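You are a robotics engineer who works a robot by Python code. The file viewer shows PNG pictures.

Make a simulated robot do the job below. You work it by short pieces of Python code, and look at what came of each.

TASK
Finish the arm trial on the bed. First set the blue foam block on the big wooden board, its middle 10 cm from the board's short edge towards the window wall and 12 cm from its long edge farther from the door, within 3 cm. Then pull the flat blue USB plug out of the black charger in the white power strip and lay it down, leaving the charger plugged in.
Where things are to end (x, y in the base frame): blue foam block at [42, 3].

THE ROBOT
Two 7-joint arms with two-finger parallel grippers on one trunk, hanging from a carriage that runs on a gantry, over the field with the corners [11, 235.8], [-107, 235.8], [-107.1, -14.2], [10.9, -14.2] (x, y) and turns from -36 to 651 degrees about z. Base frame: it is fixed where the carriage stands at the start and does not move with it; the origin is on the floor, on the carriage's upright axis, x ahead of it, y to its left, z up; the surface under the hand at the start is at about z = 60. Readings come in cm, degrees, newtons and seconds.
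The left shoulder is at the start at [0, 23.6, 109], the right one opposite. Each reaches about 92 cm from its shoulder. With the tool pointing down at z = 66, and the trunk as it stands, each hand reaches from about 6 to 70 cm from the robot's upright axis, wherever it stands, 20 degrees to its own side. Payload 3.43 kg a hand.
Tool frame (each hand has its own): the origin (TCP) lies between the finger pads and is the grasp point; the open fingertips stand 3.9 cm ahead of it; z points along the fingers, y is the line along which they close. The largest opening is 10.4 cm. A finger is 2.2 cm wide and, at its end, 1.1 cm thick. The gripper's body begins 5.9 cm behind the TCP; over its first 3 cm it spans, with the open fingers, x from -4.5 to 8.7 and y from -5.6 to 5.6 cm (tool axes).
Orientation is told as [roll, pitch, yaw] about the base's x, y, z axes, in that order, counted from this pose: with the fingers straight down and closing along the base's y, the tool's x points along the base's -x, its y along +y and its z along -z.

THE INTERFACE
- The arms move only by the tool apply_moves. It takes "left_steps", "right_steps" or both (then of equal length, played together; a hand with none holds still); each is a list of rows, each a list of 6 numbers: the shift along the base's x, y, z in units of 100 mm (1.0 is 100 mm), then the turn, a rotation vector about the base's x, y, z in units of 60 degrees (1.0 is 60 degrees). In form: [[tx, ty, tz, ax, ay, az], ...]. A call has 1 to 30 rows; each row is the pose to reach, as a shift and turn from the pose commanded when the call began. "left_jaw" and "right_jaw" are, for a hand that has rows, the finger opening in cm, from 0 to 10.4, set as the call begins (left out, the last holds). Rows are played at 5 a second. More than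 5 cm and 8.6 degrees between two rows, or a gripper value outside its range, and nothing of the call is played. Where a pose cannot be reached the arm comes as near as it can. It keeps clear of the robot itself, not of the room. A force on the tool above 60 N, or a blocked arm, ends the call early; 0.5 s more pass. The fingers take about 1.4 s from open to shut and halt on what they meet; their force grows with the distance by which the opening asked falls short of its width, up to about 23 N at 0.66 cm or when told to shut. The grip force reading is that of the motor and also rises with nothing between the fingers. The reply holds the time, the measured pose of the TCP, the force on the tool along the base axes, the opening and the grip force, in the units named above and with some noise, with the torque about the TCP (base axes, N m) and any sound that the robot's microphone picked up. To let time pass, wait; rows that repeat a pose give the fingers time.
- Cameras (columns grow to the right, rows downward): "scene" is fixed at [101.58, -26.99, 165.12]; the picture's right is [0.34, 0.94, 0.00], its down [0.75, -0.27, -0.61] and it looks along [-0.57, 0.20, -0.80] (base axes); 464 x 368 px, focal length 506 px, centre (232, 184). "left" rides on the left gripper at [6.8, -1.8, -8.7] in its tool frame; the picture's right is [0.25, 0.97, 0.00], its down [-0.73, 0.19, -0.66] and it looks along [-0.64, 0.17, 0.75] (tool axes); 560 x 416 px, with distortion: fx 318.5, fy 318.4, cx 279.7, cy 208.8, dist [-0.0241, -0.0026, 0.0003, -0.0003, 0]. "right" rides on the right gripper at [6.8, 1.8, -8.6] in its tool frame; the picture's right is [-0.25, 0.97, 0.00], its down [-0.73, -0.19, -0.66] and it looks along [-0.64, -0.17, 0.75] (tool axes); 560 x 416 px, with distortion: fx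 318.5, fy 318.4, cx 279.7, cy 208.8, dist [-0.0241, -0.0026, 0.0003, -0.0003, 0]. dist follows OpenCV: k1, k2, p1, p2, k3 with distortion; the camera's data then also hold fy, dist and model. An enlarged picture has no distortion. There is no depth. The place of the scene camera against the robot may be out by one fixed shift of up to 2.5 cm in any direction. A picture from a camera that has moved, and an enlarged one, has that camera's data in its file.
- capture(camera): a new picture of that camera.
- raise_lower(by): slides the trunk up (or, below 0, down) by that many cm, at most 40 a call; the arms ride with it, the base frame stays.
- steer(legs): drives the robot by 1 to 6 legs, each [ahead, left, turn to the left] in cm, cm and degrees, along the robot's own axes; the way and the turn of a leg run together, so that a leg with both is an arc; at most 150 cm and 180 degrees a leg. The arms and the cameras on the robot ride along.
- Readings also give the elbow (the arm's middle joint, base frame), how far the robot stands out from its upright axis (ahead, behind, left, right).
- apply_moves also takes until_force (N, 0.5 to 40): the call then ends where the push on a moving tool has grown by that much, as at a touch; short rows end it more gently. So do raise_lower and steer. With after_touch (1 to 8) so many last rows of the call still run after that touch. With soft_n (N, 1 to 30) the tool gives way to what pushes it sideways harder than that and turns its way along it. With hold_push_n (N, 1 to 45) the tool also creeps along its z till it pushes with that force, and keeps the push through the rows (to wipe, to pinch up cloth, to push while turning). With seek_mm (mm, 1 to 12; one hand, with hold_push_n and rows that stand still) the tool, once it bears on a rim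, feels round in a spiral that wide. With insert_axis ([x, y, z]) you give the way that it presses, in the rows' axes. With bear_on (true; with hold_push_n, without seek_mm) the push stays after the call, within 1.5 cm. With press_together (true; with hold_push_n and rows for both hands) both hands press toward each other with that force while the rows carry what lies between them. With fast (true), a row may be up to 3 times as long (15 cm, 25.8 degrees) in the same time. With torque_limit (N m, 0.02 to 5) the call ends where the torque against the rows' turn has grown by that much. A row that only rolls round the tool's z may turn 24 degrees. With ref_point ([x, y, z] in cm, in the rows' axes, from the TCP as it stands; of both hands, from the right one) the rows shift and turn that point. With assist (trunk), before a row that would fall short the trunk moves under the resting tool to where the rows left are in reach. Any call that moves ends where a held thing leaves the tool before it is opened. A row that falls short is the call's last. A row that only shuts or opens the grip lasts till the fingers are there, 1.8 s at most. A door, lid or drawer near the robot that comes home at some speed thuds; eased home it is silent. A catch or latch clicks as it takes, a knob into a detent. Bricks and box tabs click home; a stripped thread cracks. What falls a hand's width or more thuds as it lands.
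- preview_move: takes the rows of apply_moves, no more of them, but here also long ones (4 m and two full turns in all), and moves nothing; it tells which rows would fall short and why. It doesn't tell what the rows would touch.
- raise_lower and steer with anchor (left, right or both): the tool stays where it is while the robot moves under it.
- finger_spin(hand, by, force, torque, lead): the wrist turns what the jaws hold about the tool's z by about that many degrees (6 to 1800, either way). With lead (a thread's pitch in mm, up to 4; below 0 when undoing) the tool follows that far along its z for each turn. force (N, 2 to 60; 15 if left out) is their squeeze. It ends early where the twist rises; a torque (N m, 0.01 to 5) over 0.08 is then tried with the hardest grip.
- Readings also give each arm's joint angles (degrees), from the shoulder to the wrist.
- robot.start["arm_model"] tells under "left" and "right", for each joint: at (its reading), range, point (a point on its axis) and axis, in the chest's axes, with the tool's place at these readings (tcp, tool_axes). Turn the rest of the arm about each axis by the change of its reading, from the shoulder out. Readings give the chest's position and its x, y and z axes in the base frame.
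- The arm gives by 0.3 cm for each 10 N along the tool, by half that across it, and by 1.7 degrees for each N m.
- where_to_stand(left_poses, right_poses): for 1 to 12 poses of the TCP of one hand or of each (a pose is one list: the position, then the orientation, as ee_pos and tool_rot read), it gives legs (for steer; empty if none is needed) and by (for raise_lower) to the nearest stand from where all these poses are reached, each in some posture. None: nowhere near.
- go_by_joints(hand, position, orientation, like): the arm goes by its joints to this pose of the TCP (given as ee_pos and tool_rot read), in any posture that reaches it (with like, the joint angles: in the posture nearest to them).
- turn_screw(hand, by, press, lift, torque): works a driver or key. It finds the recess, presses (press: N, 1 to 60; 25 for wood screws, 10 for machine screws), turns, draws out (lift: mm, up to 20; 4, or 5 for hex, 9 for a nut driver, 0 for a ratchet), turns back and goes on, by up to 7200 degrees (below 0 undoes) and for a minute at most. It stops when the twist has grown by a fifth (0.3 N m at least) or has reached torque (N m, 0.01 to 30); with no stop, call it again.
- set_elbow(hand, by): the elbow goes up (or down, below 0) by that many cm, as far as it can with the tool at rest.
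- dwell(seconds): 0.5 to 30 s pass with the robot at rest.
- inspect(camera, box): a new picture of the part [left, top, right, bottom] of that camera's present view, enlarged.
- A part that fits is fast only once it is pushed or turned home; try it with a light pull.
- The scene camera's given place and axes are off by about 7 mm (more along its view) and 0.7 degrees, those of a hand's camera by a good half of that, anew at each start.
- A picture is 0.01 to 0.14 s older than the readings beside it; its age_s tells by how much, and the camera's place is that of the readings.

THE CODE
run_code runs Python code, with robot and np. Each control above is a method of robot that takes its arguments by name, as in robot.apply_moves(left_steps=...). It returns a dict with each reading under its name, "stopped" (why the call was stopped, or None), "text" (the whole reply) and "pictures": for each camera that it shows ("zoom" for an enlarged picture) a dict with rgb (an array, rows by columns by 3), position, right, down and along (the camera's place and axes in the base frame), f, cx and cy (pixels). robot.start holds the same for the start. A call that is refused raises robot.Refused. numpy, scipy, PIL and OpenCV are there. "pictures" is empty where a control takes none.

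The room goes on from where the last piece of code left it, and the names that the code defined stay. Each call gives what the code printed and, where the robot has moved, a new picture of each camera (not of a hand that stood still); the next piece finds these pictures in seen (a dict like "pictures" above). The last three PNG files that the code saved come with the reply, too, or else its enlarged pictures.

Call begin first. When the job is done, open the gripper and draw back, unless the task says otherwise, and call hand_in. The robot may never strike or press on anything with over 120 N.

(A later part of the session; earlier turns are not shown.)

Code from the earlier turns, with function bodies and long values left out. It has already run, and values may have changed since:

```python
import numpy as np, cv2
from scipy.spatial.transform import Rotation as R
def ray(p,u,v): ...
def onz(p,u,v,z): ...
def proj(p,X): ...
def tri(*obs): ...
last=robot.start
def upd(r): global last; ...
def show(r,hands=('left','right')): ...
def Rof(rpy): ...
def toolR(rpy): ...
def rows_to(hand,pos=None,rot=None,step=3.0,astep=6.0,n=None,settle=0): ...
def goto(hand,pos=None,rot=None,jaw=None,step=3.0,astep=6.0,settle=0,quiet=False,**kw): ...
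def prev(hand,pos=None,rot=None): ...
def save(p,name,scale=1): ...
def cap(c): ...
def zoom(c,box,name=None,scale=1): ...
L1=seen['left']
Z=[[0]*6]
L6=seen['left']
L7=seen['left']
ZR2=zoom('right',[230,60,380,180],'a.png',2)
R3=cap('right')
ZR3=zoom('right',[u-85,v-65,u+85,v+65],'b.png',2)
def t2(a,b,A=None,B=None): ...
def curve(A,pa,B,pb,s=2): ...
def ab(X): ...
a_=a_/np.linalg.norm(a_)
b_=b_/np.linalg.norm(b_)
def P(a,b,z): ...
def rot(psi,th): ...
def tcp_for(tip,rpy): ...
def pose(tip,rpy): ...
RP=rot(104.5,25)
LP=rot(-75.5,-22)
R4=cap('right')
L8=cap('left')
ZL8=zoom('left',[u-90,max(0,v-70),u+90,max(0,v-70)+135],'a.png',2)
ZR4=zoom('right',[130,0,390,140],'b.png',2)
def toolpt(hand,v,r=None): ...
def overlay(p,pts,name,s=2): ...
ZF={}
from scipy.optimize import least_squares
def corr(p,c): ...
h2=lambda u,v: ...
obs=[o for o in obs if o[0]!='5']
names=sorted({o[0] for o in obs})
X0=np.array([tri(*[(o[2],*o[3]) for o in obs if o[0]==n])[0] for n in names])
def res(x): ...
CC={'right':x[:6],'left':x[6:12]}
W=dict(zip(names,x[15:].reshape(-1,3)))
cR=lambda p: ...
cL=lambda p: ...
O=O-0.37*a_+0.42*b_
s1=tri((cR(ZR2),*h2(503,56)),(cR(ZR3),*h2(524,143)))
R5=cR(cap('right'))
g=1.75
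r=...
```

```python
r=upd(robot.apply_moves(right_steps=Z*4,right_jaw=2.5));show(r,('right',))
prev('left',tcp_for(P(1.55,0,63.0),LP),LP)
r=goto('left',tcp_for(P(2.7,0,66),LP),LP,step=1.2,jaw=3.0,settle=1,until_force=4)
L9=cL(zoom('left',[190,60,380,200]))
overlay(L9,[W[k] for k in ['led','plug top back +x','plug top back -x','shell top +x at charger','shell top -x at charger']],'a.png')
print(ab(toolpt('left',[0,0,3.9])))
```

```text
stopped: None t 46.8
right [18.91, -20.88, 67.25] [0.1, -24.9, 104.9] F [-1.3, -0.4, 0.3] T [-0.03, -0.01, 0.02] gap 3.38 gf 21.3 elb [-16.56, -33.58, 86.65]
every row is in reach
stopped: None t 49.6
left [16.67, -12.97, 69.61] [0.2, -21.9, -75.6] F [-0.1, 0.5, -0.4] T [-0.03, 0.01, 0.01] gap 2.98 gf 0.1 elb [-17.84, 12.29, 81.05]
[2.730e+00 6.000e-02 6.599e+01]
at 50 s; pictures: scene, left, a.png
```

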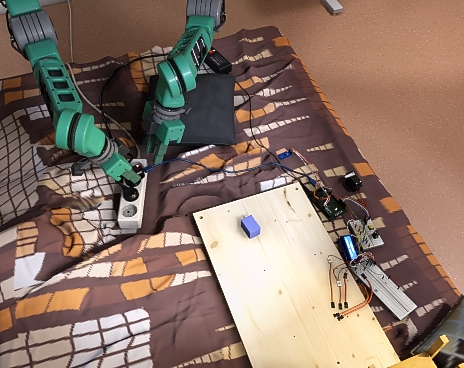

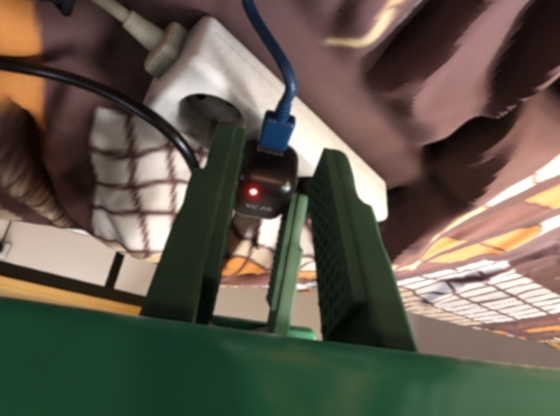

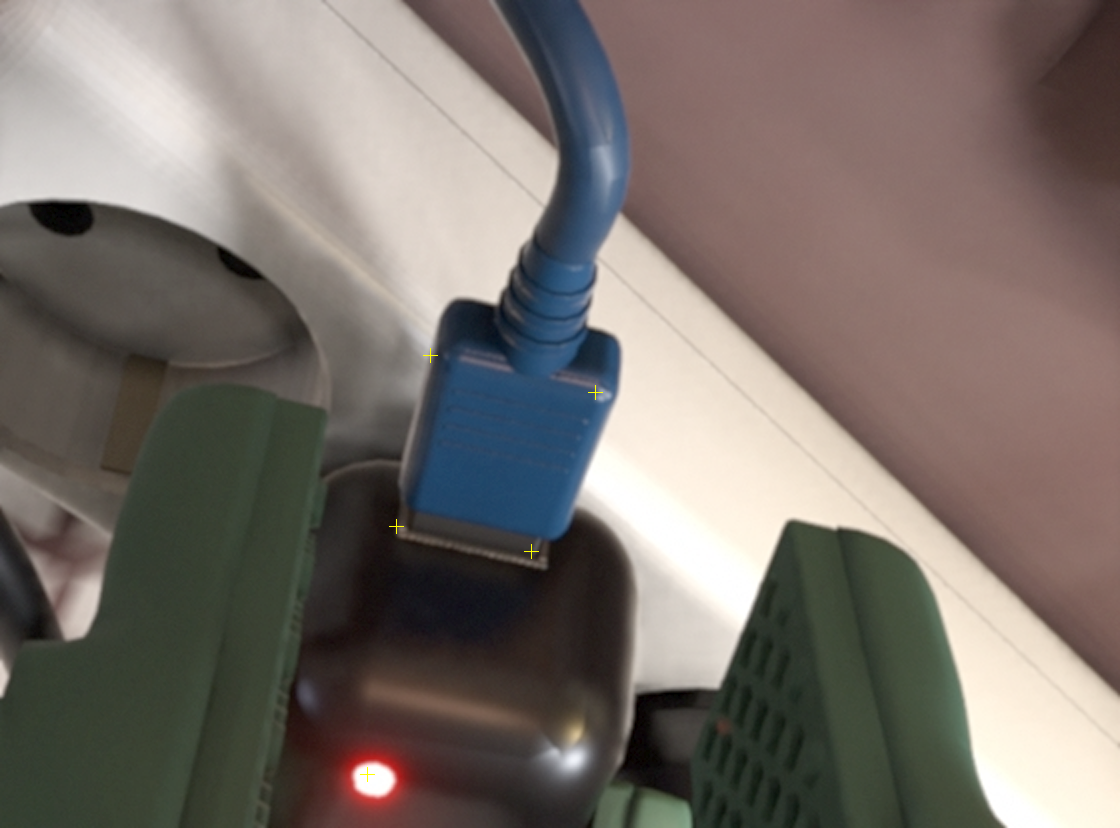

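```python
r=goto('left',tcp_for(P(1.6,0.1,63.05),LP),LP,step=0.4,settle=2,until_force=3)
print(ab(toolpt('left',[0,0,3.9])));show(r,('right',))
L10=cL(zoom('left',[190,70,380,210],'a.png',2))
zoom('scene',[110,140,190,205],'b.png',2);
```

```text
stopped: None t 51.8
left [16.94, -14.09, 66.56] [-0.2, -22.2, -75.3] F [0.2, 0.8, 0.1] T [0.0, -0.01, 0.02] gap 2.98 gf 0.1 elb [-17.79, 12.3, 80.69]
[1.560e+00 2.000e-02 6.295e+01]
stopped: None t 51.8
right [18.91, -20.88, 67.25] [0.1, -24.9, 104.9] F [0.3, 0.1, -0.1] T [0.01, -0.01, 0.04] gap 3.38 gf 20.9 elb [-16.56, -33.58, 86.65]
at 52 s; pictures: scene, left, a.png, b.png
```

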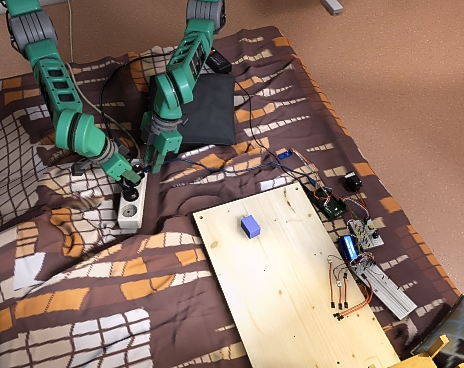

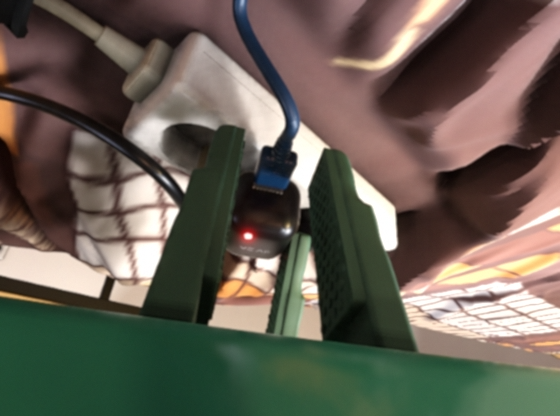

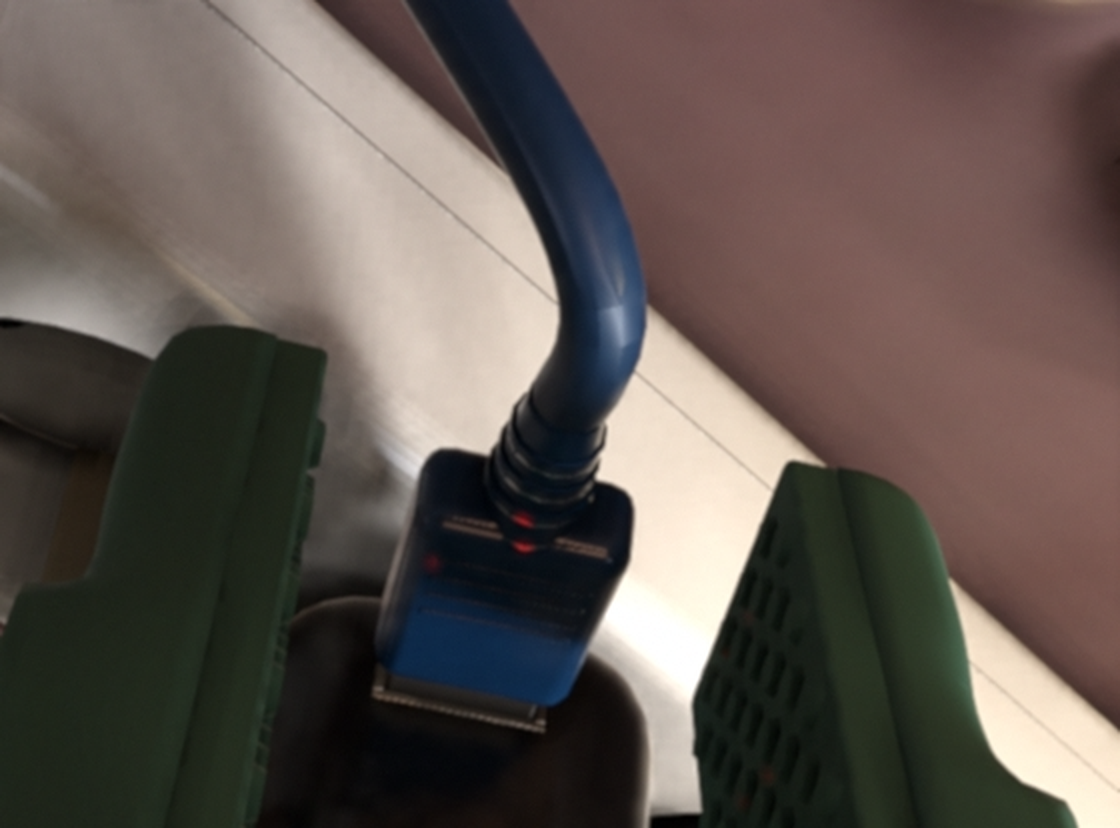

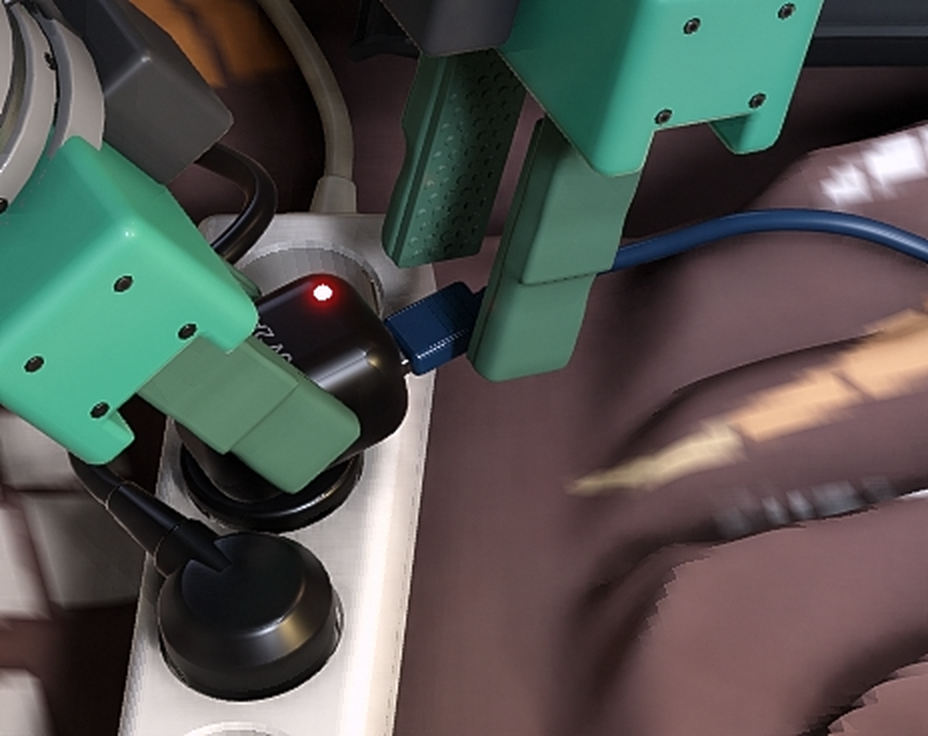

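```python
ZS3=zoom('scene',[110,140,190,205])
# shift the scene camera so that the LED matches
o,d=ray(ZS3,*h2(322,292));Xl=W['led'];sh=(Xl-o)-d*((Xl-o)@d);print(sh)
ZS3c=dict(ZS3);ZS3c['position']=ZS3['position']+sh
pts=[]
for h in('left','right'):
    g=last[h+'_finger_gap']/2+0.2
    pts+=[toolpt(h,[x,y,3.9]) for x in(1.1,-1.1) for y in(-g,g)]
pts+=[W[k] for k in ['led','plug top back +x','plug top back -x','shell top +x at charger','shell top -x at charger','blackplug tip']]
overlay(ZS3c,pts,'a.png')
R6=cR(zoom('right',[170,90,390,260]));overlay(R6,pts,'b.png')
overlay(L10,pts,'c.png')
```

```text
[ 0.38631396  4.21431782 -0.12973261]
at 52 s; pictures: a.png, b.png, c.png
```

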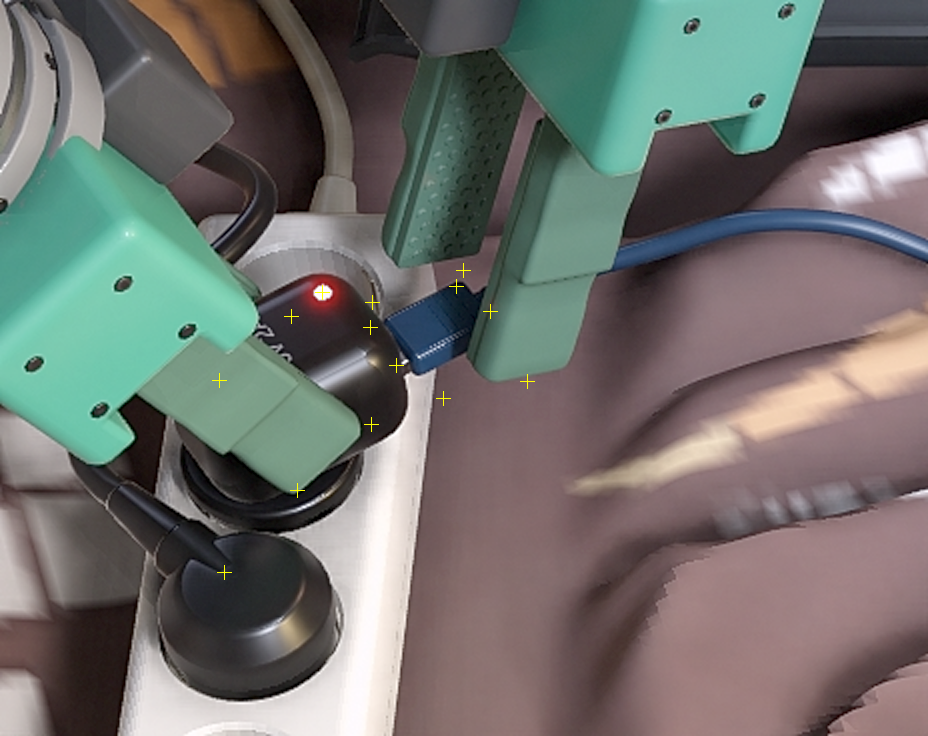

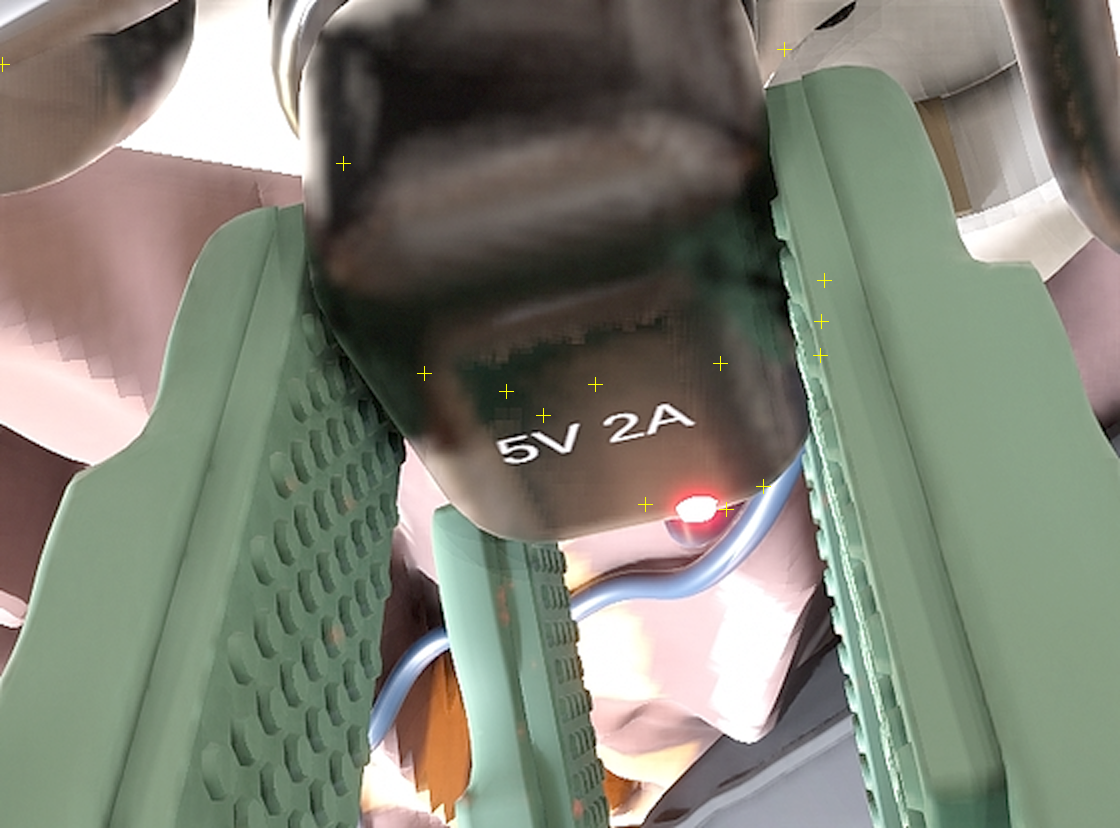

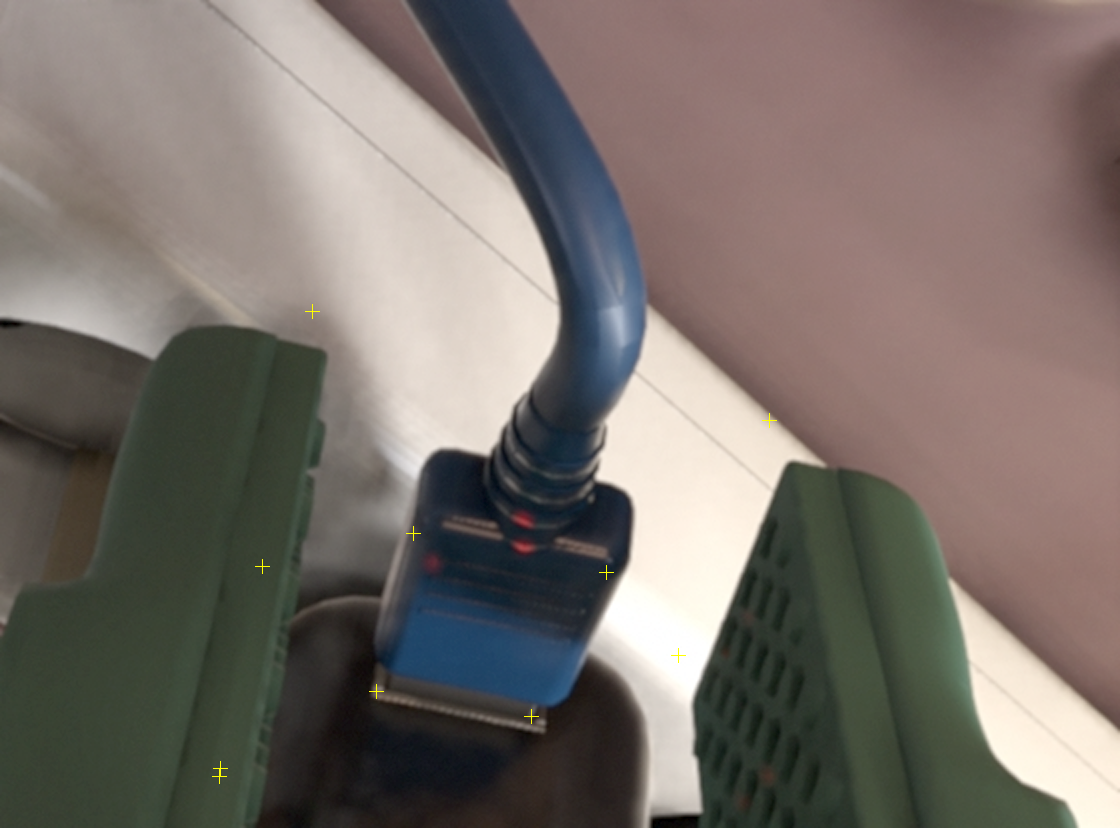

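```python
def camtool(h):
    s=-1 if h=='left' else 1
    p=dict(robot.start['pictures'][h]);Rm=toolR(robot.start[h+'_tool_rot']);t=np.array(robot.start[h+'_ee_pos'])
    return p,Rm,t
def tray(h,p,uv):
    # ray in the tool frame, nominal mount
    M=np.c_[p['right'],p['down'],p['along']];o,d=ray(p,*uv);dc=M.T@d
    if h=='left': Mt=np.c_[[0.2517,0.9678,0],[-0.7305,0.1899,-0.656],[-0.6348,0.1652,0.7549]];ot=np.array([6.8,-1.8,-8.7])
    else: Mt=np.c_[[-0.2532,0.9674,0],[-0.7286,-0.19,-0.658],[-0.6364,-0.1673,0.753]];ot=np.array([6.8,1.8,-8.6])
    return ot,Mt@dc
def fit(h,p,uv1,uv2,g):
    o,d1=tray(h,p,uv1);_,d2=tray(h,p,uv2)
    d1=d1/d1[2];d2=d2/d2[2];s=g/(d2[1]-d1[1]);print(h,g,(o+s*d1).round(2),(o+s*d2).round(2),'dy/dz',round(d2[1]-d1[1],4))
fit('left',L1,(156,92),(401,152),10.39)
fit('left',L6,(201.5,111),(364,150.5),6.46)
fit('left',ZF['left'],h2(302,350),h2(855,483),4.48)
fit('left',L10,h2(326,352),h2(790,463),2.98)
fit('right',R3,(159.5,137),(411,72),10.38)
fit('right',ZF['right'],h2(178,405),h2(923,216),5.97)
```

```text
left 10.39 [ 1.18 -5.24  3.4 ] [1.15 5.15 3.4 ] dy/dz 0.859
left 6.46 [ 1.31 -3.33  2.44] [1.28 3.13 2.44] dy/dz 0.5801
left 4.48 [ 1.28 -2.37  2.17] [1.26 2.11 2.17] dy/dz 0.4121
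left 2.98 [ 1.4  -1.66  1.68] [1.38 1.32 1.68] dy/dz 0.287
right 10.38 [ 1.72 -4.84  3.61] [1.8  5.54 3.61] dy/dz 0.8503
right 5.97 [ 1.87 -2.67  2.67] [1.9  3.3  2.67] dy/dz 0.5295
at 52 s; pictures: none, as the robot has not moved
```

```python
obs+=[('led','left',zoom('left',[190,150,330,255]),None)][:0]
uncor=lambda p,c: (lambda M:(lambda q:q)(dict(p,position=p['position']-M@c[:3],right=M[:,0],down=M[:,1],along=M[:,2])))(np.c_[p['right'],p['down'],p['along']]@R.from_rotvec(c[3:],degrees=True).as_matrix().T)
L9u=uncor(L9,CC['left']);L10u=uncor(L10,CC['left']);R5u=uncor(R5,CC['right']);R6u=uncor(R6,CC['right'])
obs2=obs+[('led','left',L9u,h2(375,779)),('shell top -x at charger','left',L9u,h2(400,535)),('shell top +x at charger','left',L9u,h2(545,565)),
 ('shell top -x at charger','left',L10u,h2(375,695)),('shell top +x at charger','left',L10u,h2(544,727)),('led','right',R5u,h2(598,299)),('bh','right',R5u,h2(192,362))]
fo2=[('left',L1,(156,92),1.1,-1,10.39),('left',L1,(401,152),1.1,1,10.39),('left',L6,(201.5,111),1.1,-1,6.46),('left',L6,(364,150.5),1.1,1,6.46),
('left',ZF['left'],h2(302,350),1.1,-1,4.48),('left',ZF['left'],h2(855,483),1.1,1,4.48),('left',ZF['left'],h2(772,680),-1.1,1,4.48),
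('left',L10u,h2(326,352),1.1,-1,2.98),('left',L10u,h2(790,463),1.1,1,2.98),('left',L10u,h2(694,705),-1.1,1,2.98),
('right',R3,(159.5,137),1.1,-1,10.38),('right',R3,(411,72),1.1,1,10.38),('right',ZF['right'],h2(178,405),1.1,-1,5.97),('right',ZF['right'],h2(923,216),1.1,1,5.97),('right',ZF['right'],h2(272,610),-1.1,-1,5.97)]
MT={'left':(np.c_[[0.2517,0.9678,0],[-0.7305,0.1899,-0.656],[-0.6348,0.1652,0.7549]],np.array([6.8,-1.8,-8.7])),'right':(np.c_[[-0.2532,0.9674,0],[-0.7286,-0.19,-0.658],[-0.6364,-0.1673,0.753]],np.array([6.8,1.8,-8.6]))}
def res2(x):
    C={'right':x[:6],'left':x[6:12]};e,wx,k=x[12:15];X=x[15:].reshape(-1,3);out=[]
    for n,h,p,uv in obs2:
        q=corr(p,C[h]);Y=X[names.index(n)];d=np.linalg.norm(Y-q['position'])
        out+=list((proj(q,Y)-uv)/p['f']*d/(0.05+0.003*d))
    for h,p,uv,xx,s,g in fo2:
        M,o=MT[h];q=corr(dict(p,position=o,right=M[:,0],down=M[:,1],along=M[:,2]),C[h])
        out+=list((proj(q,[xx*wx,s*(g/2+e),3.9-k*(10.4-g)])-uv)/q['f']*14/0.05)
    for c in C.values(): out+=list(c[:3]/0.35)+list(c[3:]/0.4)
    out+=[(e-0.15)/0.2,(wx-1)/0.08,(k-0.18)/0.2]
    return np.array(out)
sol=least_squares(res2,np.r_[np.zeros(12),0.2,1,0.18,X0.ravel()],loss='soft_l1')
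x=sol.x;CC={'right':x[:6],'left':x[6:12]};print({k:v.round(2) for k,v in CC.items()},x[12:15]);W=dict(zip(names,x[15:].reshape(-1,3)));kk=x[14]
np.set_printoptions(suppress=True)
for n in names: print(n,W[n].round(2),ab(W[n]))
rr=res2(x);print([(o[0],o[1],rr[2*i:2*i+2].round(1)) for i,o in enumerate(obs2) if abs(rr[2*i:2*i+2]).max()>1.3]);print(rr[2*len(obs2):].round(1))
tipz=lambda g:3.9-kk*(10.4-g)
for h in('left','right'): print(h,[ab(toolpt(h,[xx,0,tipz(last[h+'_finger_gap'])])) for xx in(-1.1,0,1.1)])
print('strip top',tri((cL(ZL8),*h2(326,376)),(cR(ZR3),*h2(337,197))))
```

```text
{'right': array([-0.16,  0.58,  0.47,  0.47,  0.05,  0.39]), 'left': array([ 0.11, -0.29,  0.11, -0.5 , -0.22, -0.1 ])} [0.12157797 0.97827826 0.17119971]
Atip [ 17.8  -19.58  66.44] [-2.49 -0.51 66.44]
bh [34.16 -6.76 59.72] [ 5.82 18.53 59.72]
blackplug tip [ 22.81 -21.8   64.31] [-5.91  3.79 64.31]
k1 [52.85  2.41 60.02] [10.03 38.92 60.02]
k2 [69.58  2.51 59.86] [ 5.94 55.15 59.86]
led [ 17.61 -18.07  66.37] [-0.99 -0.32 66.37]
plug top back +x [ 17.79 -14.52  64.45] [ 2.41  0.74 64.45]
plug top back -x [ 16.46 -14.82  64.52] [ 2.44 -0.62 64.52]
plug top front +x [ 18.33 -16.42  64.5 ] [ 0.43  0.79 64.5 ]
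rib1a [ 16.79 -15.77  64.74] [ 1.44 -0.53 64.74]
rib1b [ 17.94 -15.5   64.65] [ 1.41  0.65 64.65]
rib4a [ 16.7  -15.17  64.46] [ 2.04 -0.47 64.46]
rib4b [ 17.79 -14.88  64.48] [ 2.06  0.66 64.48]
shell top +x at charger [ 18.54 -16.88  64.21] [-0.07  0.88 64.21]
shell top +x at plug [ 18.2  -16.61  64.52] [ 0.28  0.62 64.52]
shell top -x at charger [ 17.24 -17.21  64.27] [-0.06 -0.46 64.27]
shell top -x at plug [ 17.07 -16.88  64.57] [ 0.3  -0.55 64.57]
[]
[-0.7  0.3 -0.4 -0.4  0.6  0.4 -0.9 -0.8 -0.1  0.2  0.8 -0.1  0.1 -0.4
  0.1  0.   0.9 -0.1  0.6  0.  -1.4  0.  -1.2 -0.1  0.5  0.4  0.6  0.
  0.8  0.4 -0.5  1.6  1.3  1.2  0.1  1.   0.3 -0.8  0.3 -1.2 -0.6 -0.3
 -0.1 -0.3 -0. ]
left [array([ 1.02,  0.03, 64.54]), array([ 2.04,  0.02, 64.13]), array([ 3.06,  0.02, 63.71])]
right [array([-1.9 ,  0.22, 65.27]), array([-2.9 ,  0.23, 64.8 ]), array([-3.9 ,  0.23, 64.34])]
strip top (array([ 15.14, -20.55,  62.17]), [0.01, 0.01])
at 52 s; pictures: 110_zoom.png
```

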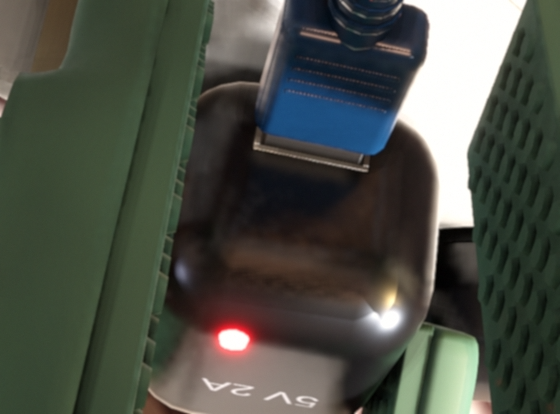

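```python
def tcp2(tip,rpy,g): return np.array(tip)-tipz(g)*toolR(rpy)[:,2]
r=goto('left',tcp2(P(1.5,0.1,63.35),LP,1.55),LP,step=0.25,settle=2,until_force=3,jaw=2.5)
print([ab(toolpt('left',[xx,0,tipz(last['left_finger_gap'])])) for xx in(-1.1,0,1.1)]);show(r,('right',))
zoom('left',[190,90,380,230],'a.png',2)
zoom('scene',[110,140,190,205],'b.png',2);
```

```text
stopped: None t 53.4
left [17.27, -14.72, 65.42] [0.0, -21.9, -75.6] F [1.3, 0.2, -0.4] T [0.0, 0.01, 0.01] gap 2.46 gf 0.0 elb [-17.38, 11.83, 80.52]
[array([ 0.37,  0.19, 63.47]), array([ 1.39,  0.19, 63.06]), array([ 2.41,  0.19, 62.65])]
stopped: None t 53.4
right [18.91, -20.88, 67.25] [0.1, -24.9, 104.9] F [0.3, -0.6, -0.1] T [0.03, 0.0, 0.01] gap 3.38 gf 22.0 elb [-16.56, -33.58, 86.65]
at 53 s; pictures: scene, left, a.png, b.png
```

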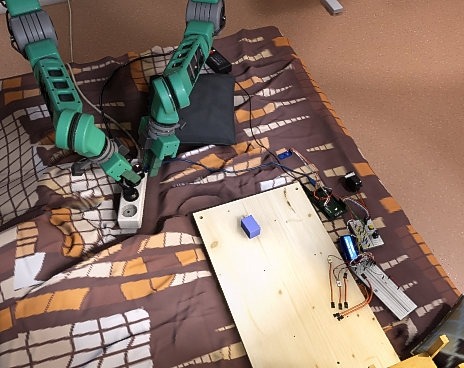

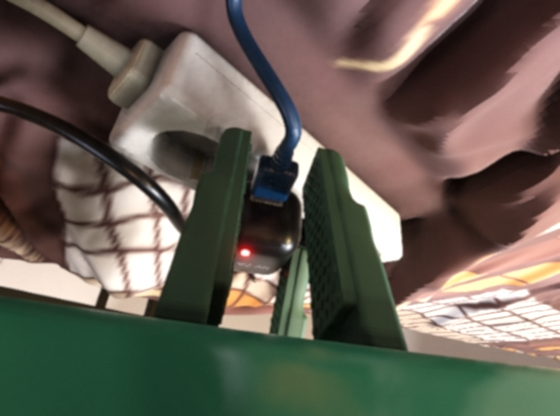

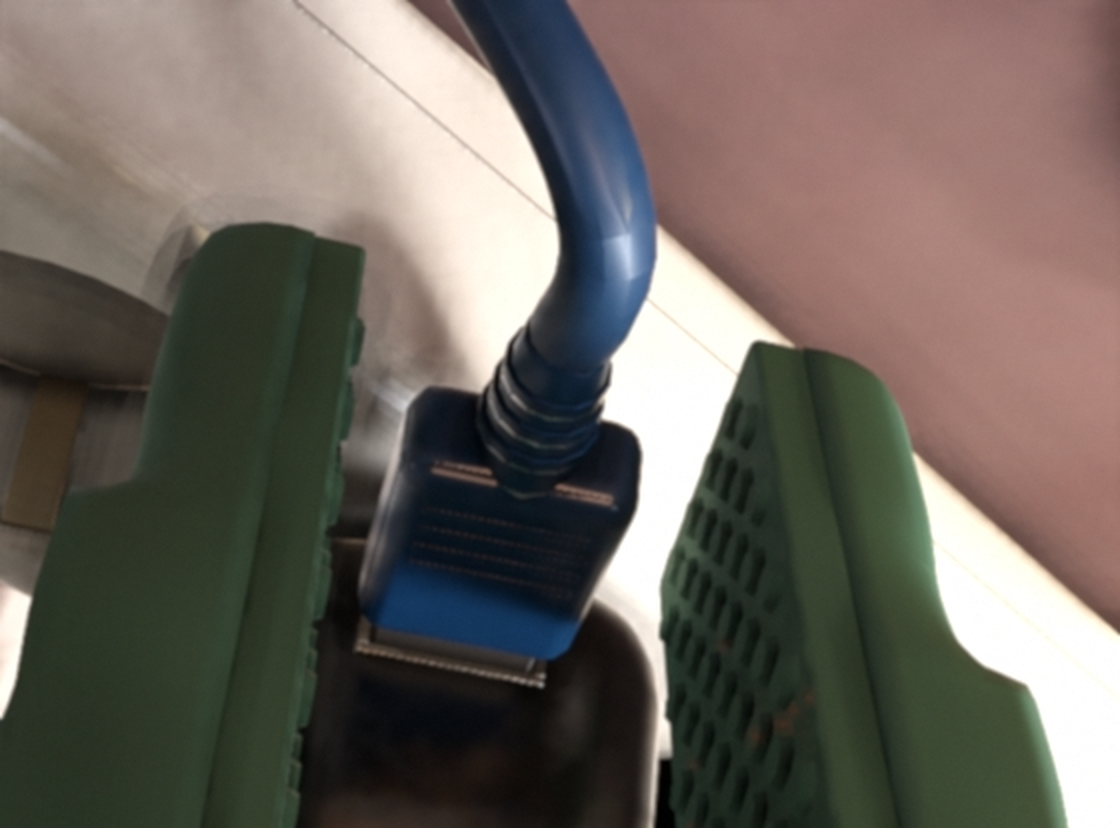

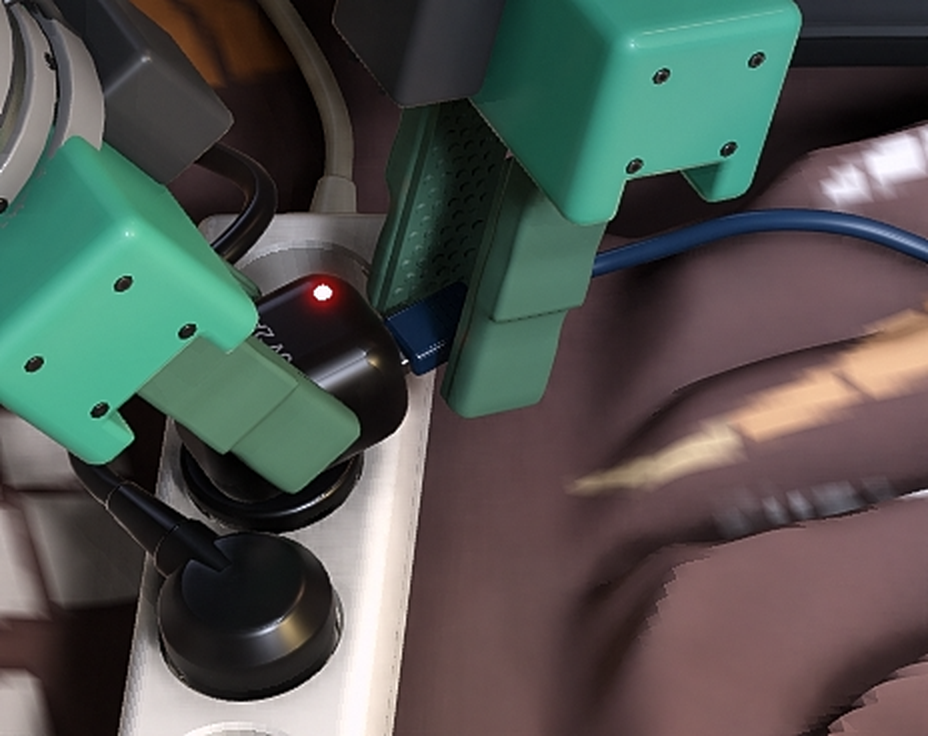

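```python
row=lambda d,rv=(0,0,0):[float(v) for v in np.r_[np.array(d)/10,np.array(rv)/60]]
r=upd(robot.apply_moves(left_steps=[row(-0.1*b_)]*2))
r=upd(robot.apply_moves(left_steps=Z*4,left_jaw=1.4));show(r)
r=upd(robot.apply_moves(left_steps=Z*5,left_jaw=0.6));show(r)
zoom('left',[190,90,380,230],'a.png',2);
```

```text
stopped: None t 55.3
left [17.2, -14.73, 65.59] [0.2, -21.9, -76.1] F [1.8, -0.2, 0.3] T [-0.04, -0.06, 0.08] gap 1.59 gf 4.3 elb [-17.29, 12.04, 80.97]
right [18.91, -20.88, 67.25] [0.0, -24.9, 105.0] F [-0.8, 0.4, 0.7] T [0.01, -0.04, 0.04] gap 3.38 gf 21.6 elb [-16.56, -33.58, 86.65]
stopped: None t 56.9
left [17.19, -14.73, 65.57] [0.3, -22.0, -75.8] F [3.1, -3.0, 0.9] T [0.0, 0.0, 0.05] gap 1.59 gf 22.1 elb [-17.29, 12.04, 80.97]
right [18.91, -20.88, 67.25] [-0.1, -25.0, 104.9] F [-1.3, 0.8, -0.5] T [0.02, -0.01, 0.07] gap 3.38 gf 21.6 elb [-16.56, -33.58, 86.65]
at 57 s; pictures: scene, left, a.png
```

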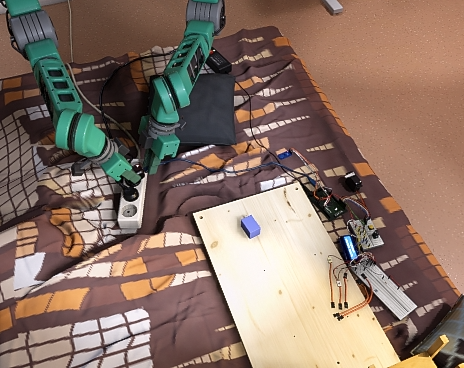

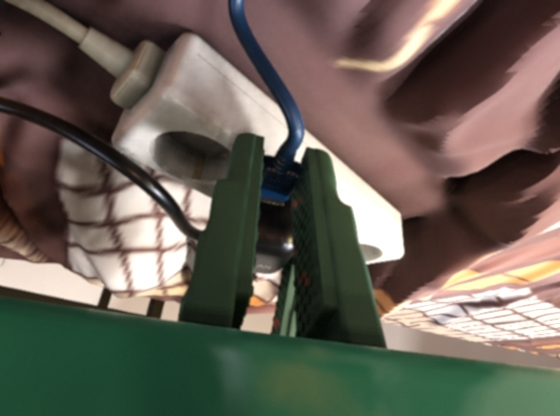

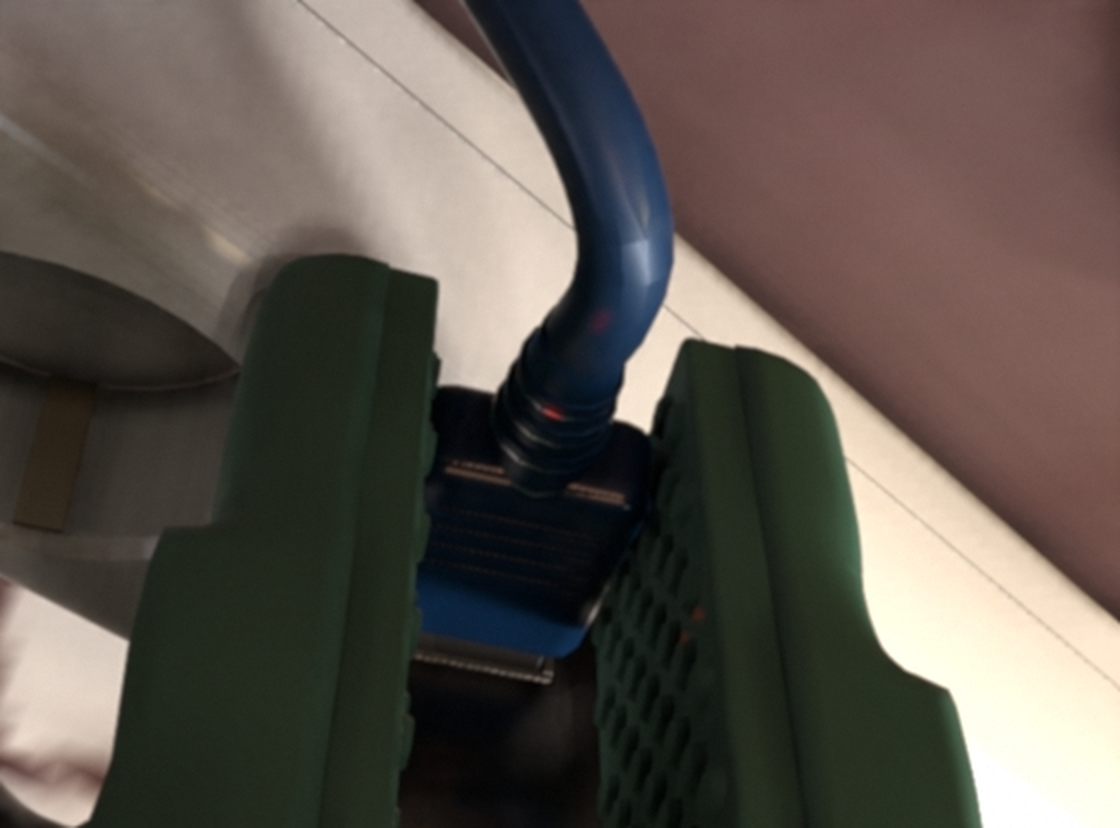

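```python
r=upd(robot.apply_moves(left_steps=[row(a_*0.1*(i+1)) for i in range(7)]+[row(a_*0.7)],until_force=25));show(r)
zoom('scene',[110,140,190,205],'b.png',2);
```

```text
stopped: None t 58.9
left [16.92, -14.23, 65.63] [-0.2, -22.3, -75.7] F [2.7, -8.4, 0.0] T [-0.1, -0.06, 0.01] gap 1.59 gf 22.7 elb [-17.38, 12.35, 80.64]
right [18.93, -20.56, 67.25] [0.1, -25.5, 105.0] F [-3.3, 6.5, 1.2] T [0.12, 0.13, 0.05] gap 3.38 gf 21.7 elb [-16.52, -33.69, 86.49]
at 59 s; pictures: scene, left, b.png
```

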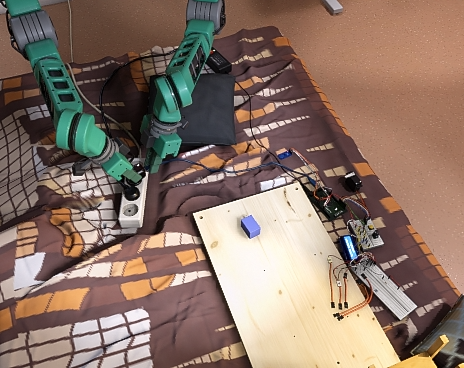

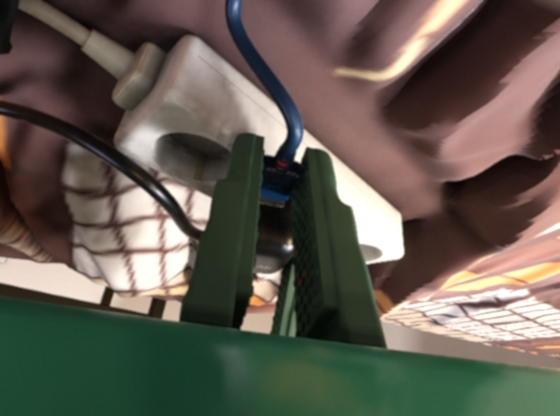

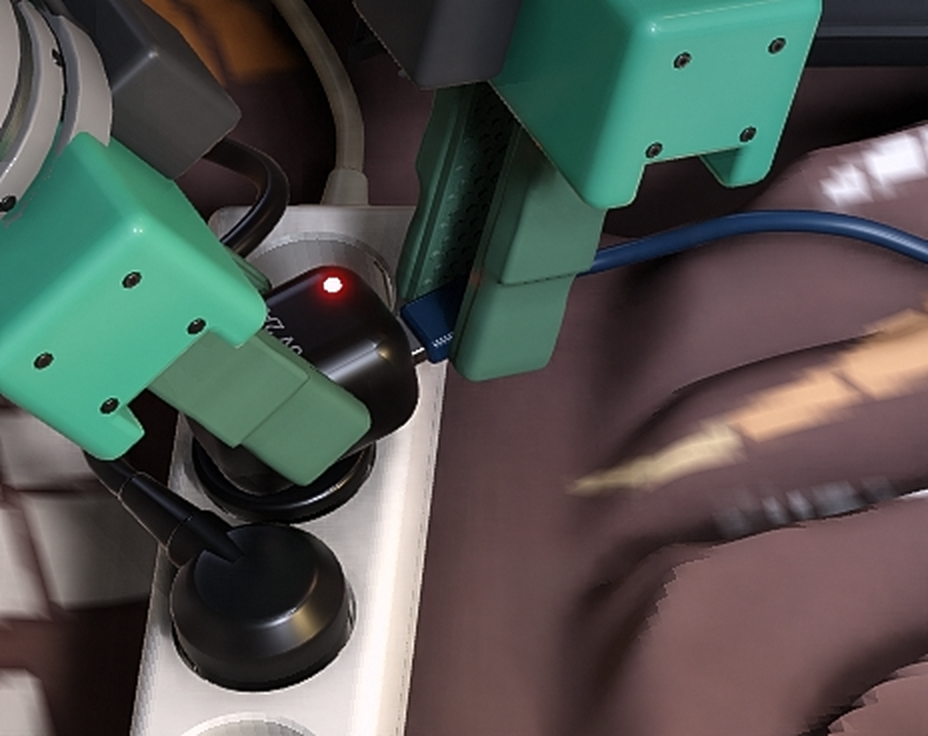

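```python
r=upd(robot.apply_moves(left_steps=[row(a_*0.15*(i+1)) for i in range(14)]+[row(a_*2.1)],until_force=18));show(r)
zoom('scene',[110,140,190,205],'b.png',2);
```

```text
stopped: None t 62.0
left [16.42, -11.93, 65.43] [-0.2, -22.0, -75.8] F [0.0, 0.4, -0.2] T [-0.02, -0.02, 0.04] gap 1.59 gf 22.2 elb [-18.96, 12.98, 80.92]
right [18.84, -20.78, 67.25] [0.0, -25.2, 104.9] F [-0.6, 2.1, 1.2] T [0.1, 0.07, 0.02] gap 3.38 gf 21.7 elb [-16.3, -33.79, 86.51]
  > heard: pop
at 62 s; pictures: scene, left, b.png
```

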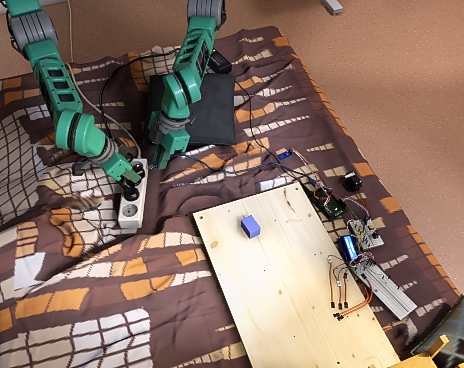

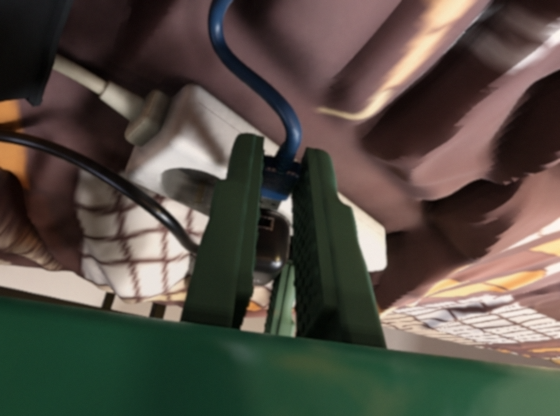

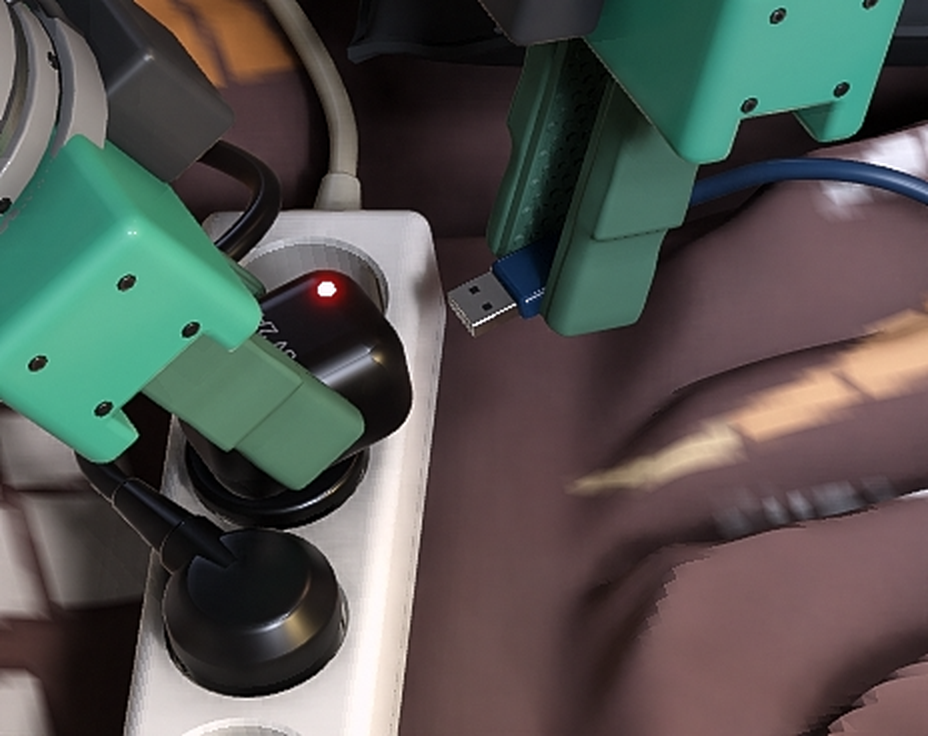

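```python
r=upd(robot.apply_moves(right_steps=Z*4,right_jaw=4.4));show(r,('right',))
dz=-toolR(RP)[:,2]
r=upd(robot.apply_moves(right_steps=[row(dz*0.6*(i+1)) for i in range(6)],until_force=4));show(r,('right',))
if not r['stopped']:
    r=upd(robot.apply_moves(right_steps=[row(dz*2*(i+1)) for i in range(4)]));show(r,('right',))
print('yellow streak',tri((cR(ZR2),*h2(945,185)),(cR(ZR3),*h2(962,225))))
print('pillow corner',tri((cL(L7),310,170),(cR(R4),287,226)))
for nm,p in (('a.png',cR(R3)),('b.png',cL(L8))):
    overlay(p,[P(a,b,58.2) for a in(3,5,7,9) for b in(0,2,4)],nm)
```

```text
stopped: None t 63.5
right [18.77, -20.89, 67.34] [-0.3, -24.8, 105.1] F [0.4, -0.1, 0.7] T [0.01, 0.02, -0.02] gap 4.4 gf 0.0 elb [-16.94, -33.34, 86.47]
stopped: None t 65.5
right [19.22, -22.44, 70.54] [-0.5, -25.0, 105.1] F [-0.1, 0.2, -0.1] T [-0.03, 0.0, 0.0] gap 4.4 gf 0.1 elb [-16.31, -34.01, 88.06]
stopped: None t 66.9
right [20.01, -25.71, 77.87] [-0.5, -25.0, 105.1] F [0.5, -0.2, 0.1] T [0.01, 0.0, -0.01] gap 4.4 gf 0.0 elb [-14.92, -34.64, 90.42]
yellow streak (array([ 18.05, -12.95,  61.48]), [0.2, 0.2])
pillow corner (array([15.91,  9.18, 63.13]), [0.08, 0.08])
at 67 s; pictures: scene, right, a.png, b.png
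```

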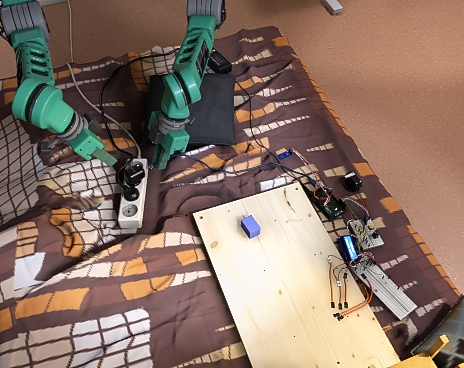

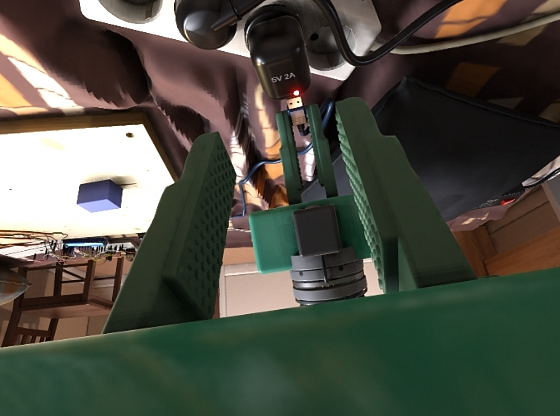

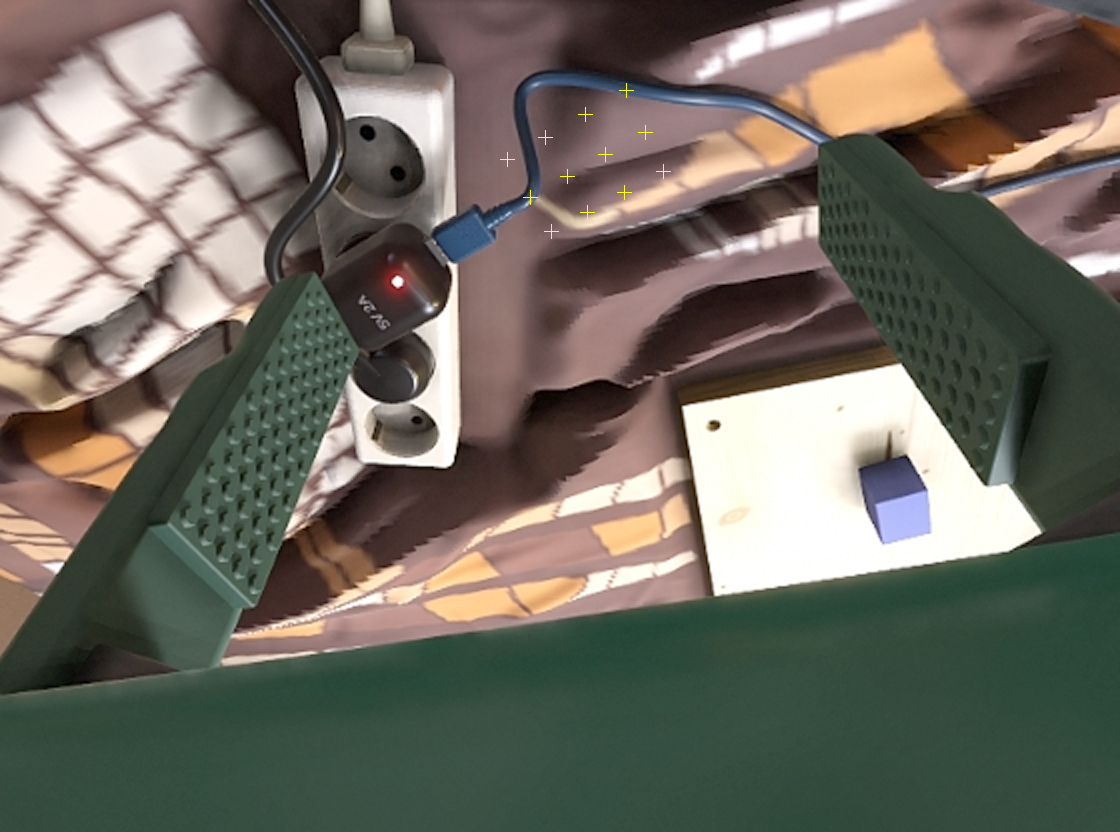

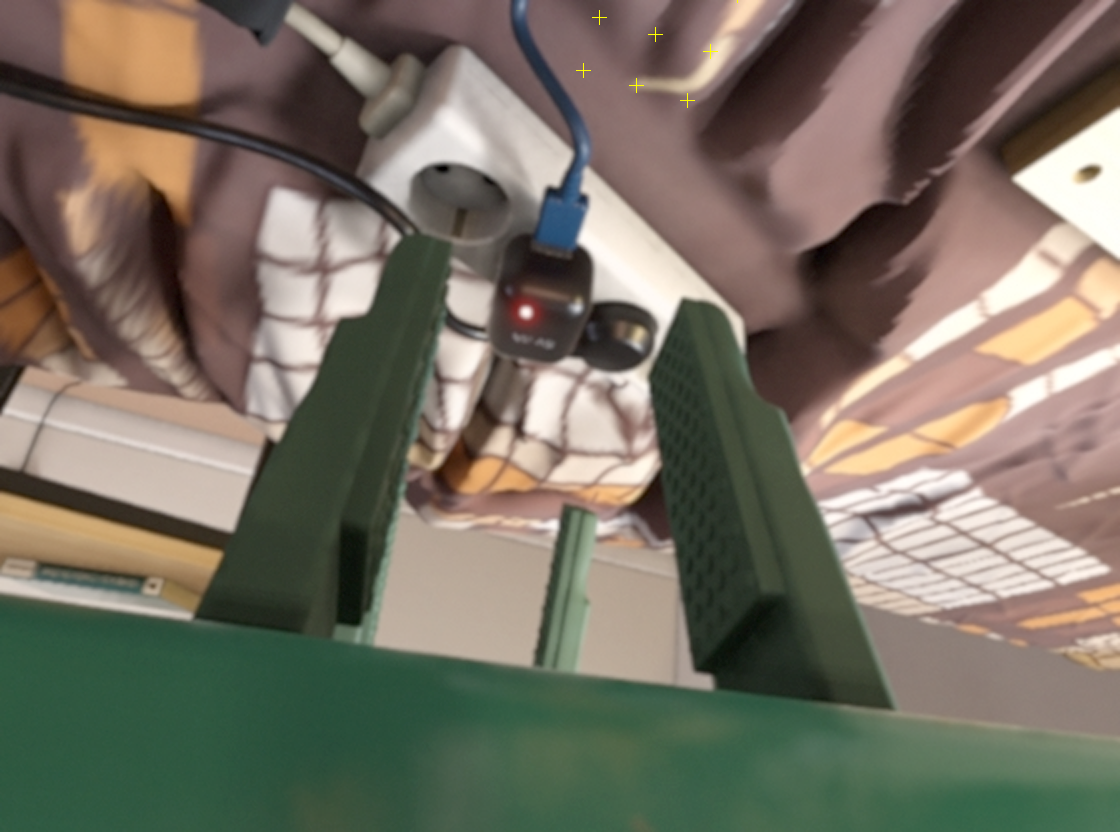

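```python
LV=rot(-75.5,-4)
r=goto('left',tcp2(P(7,1.0,63.5),LV,1.59),LV,step=1.0,astep=3,settle=1,until_force=5)
R7=cR(zoom('right',[220,50,380,170],'a.png',2))
if not r['stopped']:
    r=goto('left',tcp2(P(7,1.0,61.3),LV,1.59),LV,step=0.3,settle=1,until_force=2)
print(ab(toolpt('left',[0,0,tipz(1.59)])))
zoom('right',[220,50,380,170],'b.png',2)
zoom('scene',[120,135,210,205],'c.png',2);
```

```text
stopped: None t 68.8
left [16.78, -9.93, 65.87] [0.1, -4.0, -75.4] F [-0.2, -0.2, 0.8] T [0.02, 0.0, -0.01] gap 1.57 gf 22.8 elb [-15.84, 11.04, 81.77]
stopped: None t 70.7
left [16.77, -9.68, 63.8] [0.1, -4.0, -75.2] F [0.8, -1.4, 0.4] T [-0.02, 0.05, 0.01] gap 1.57 gf 22.7 elb [-15.89, 11.31, 81.67]
[ 7.18  0.97 61.41]
at 71 s; pictures: scene, left, a.png, b.png, c.png
```

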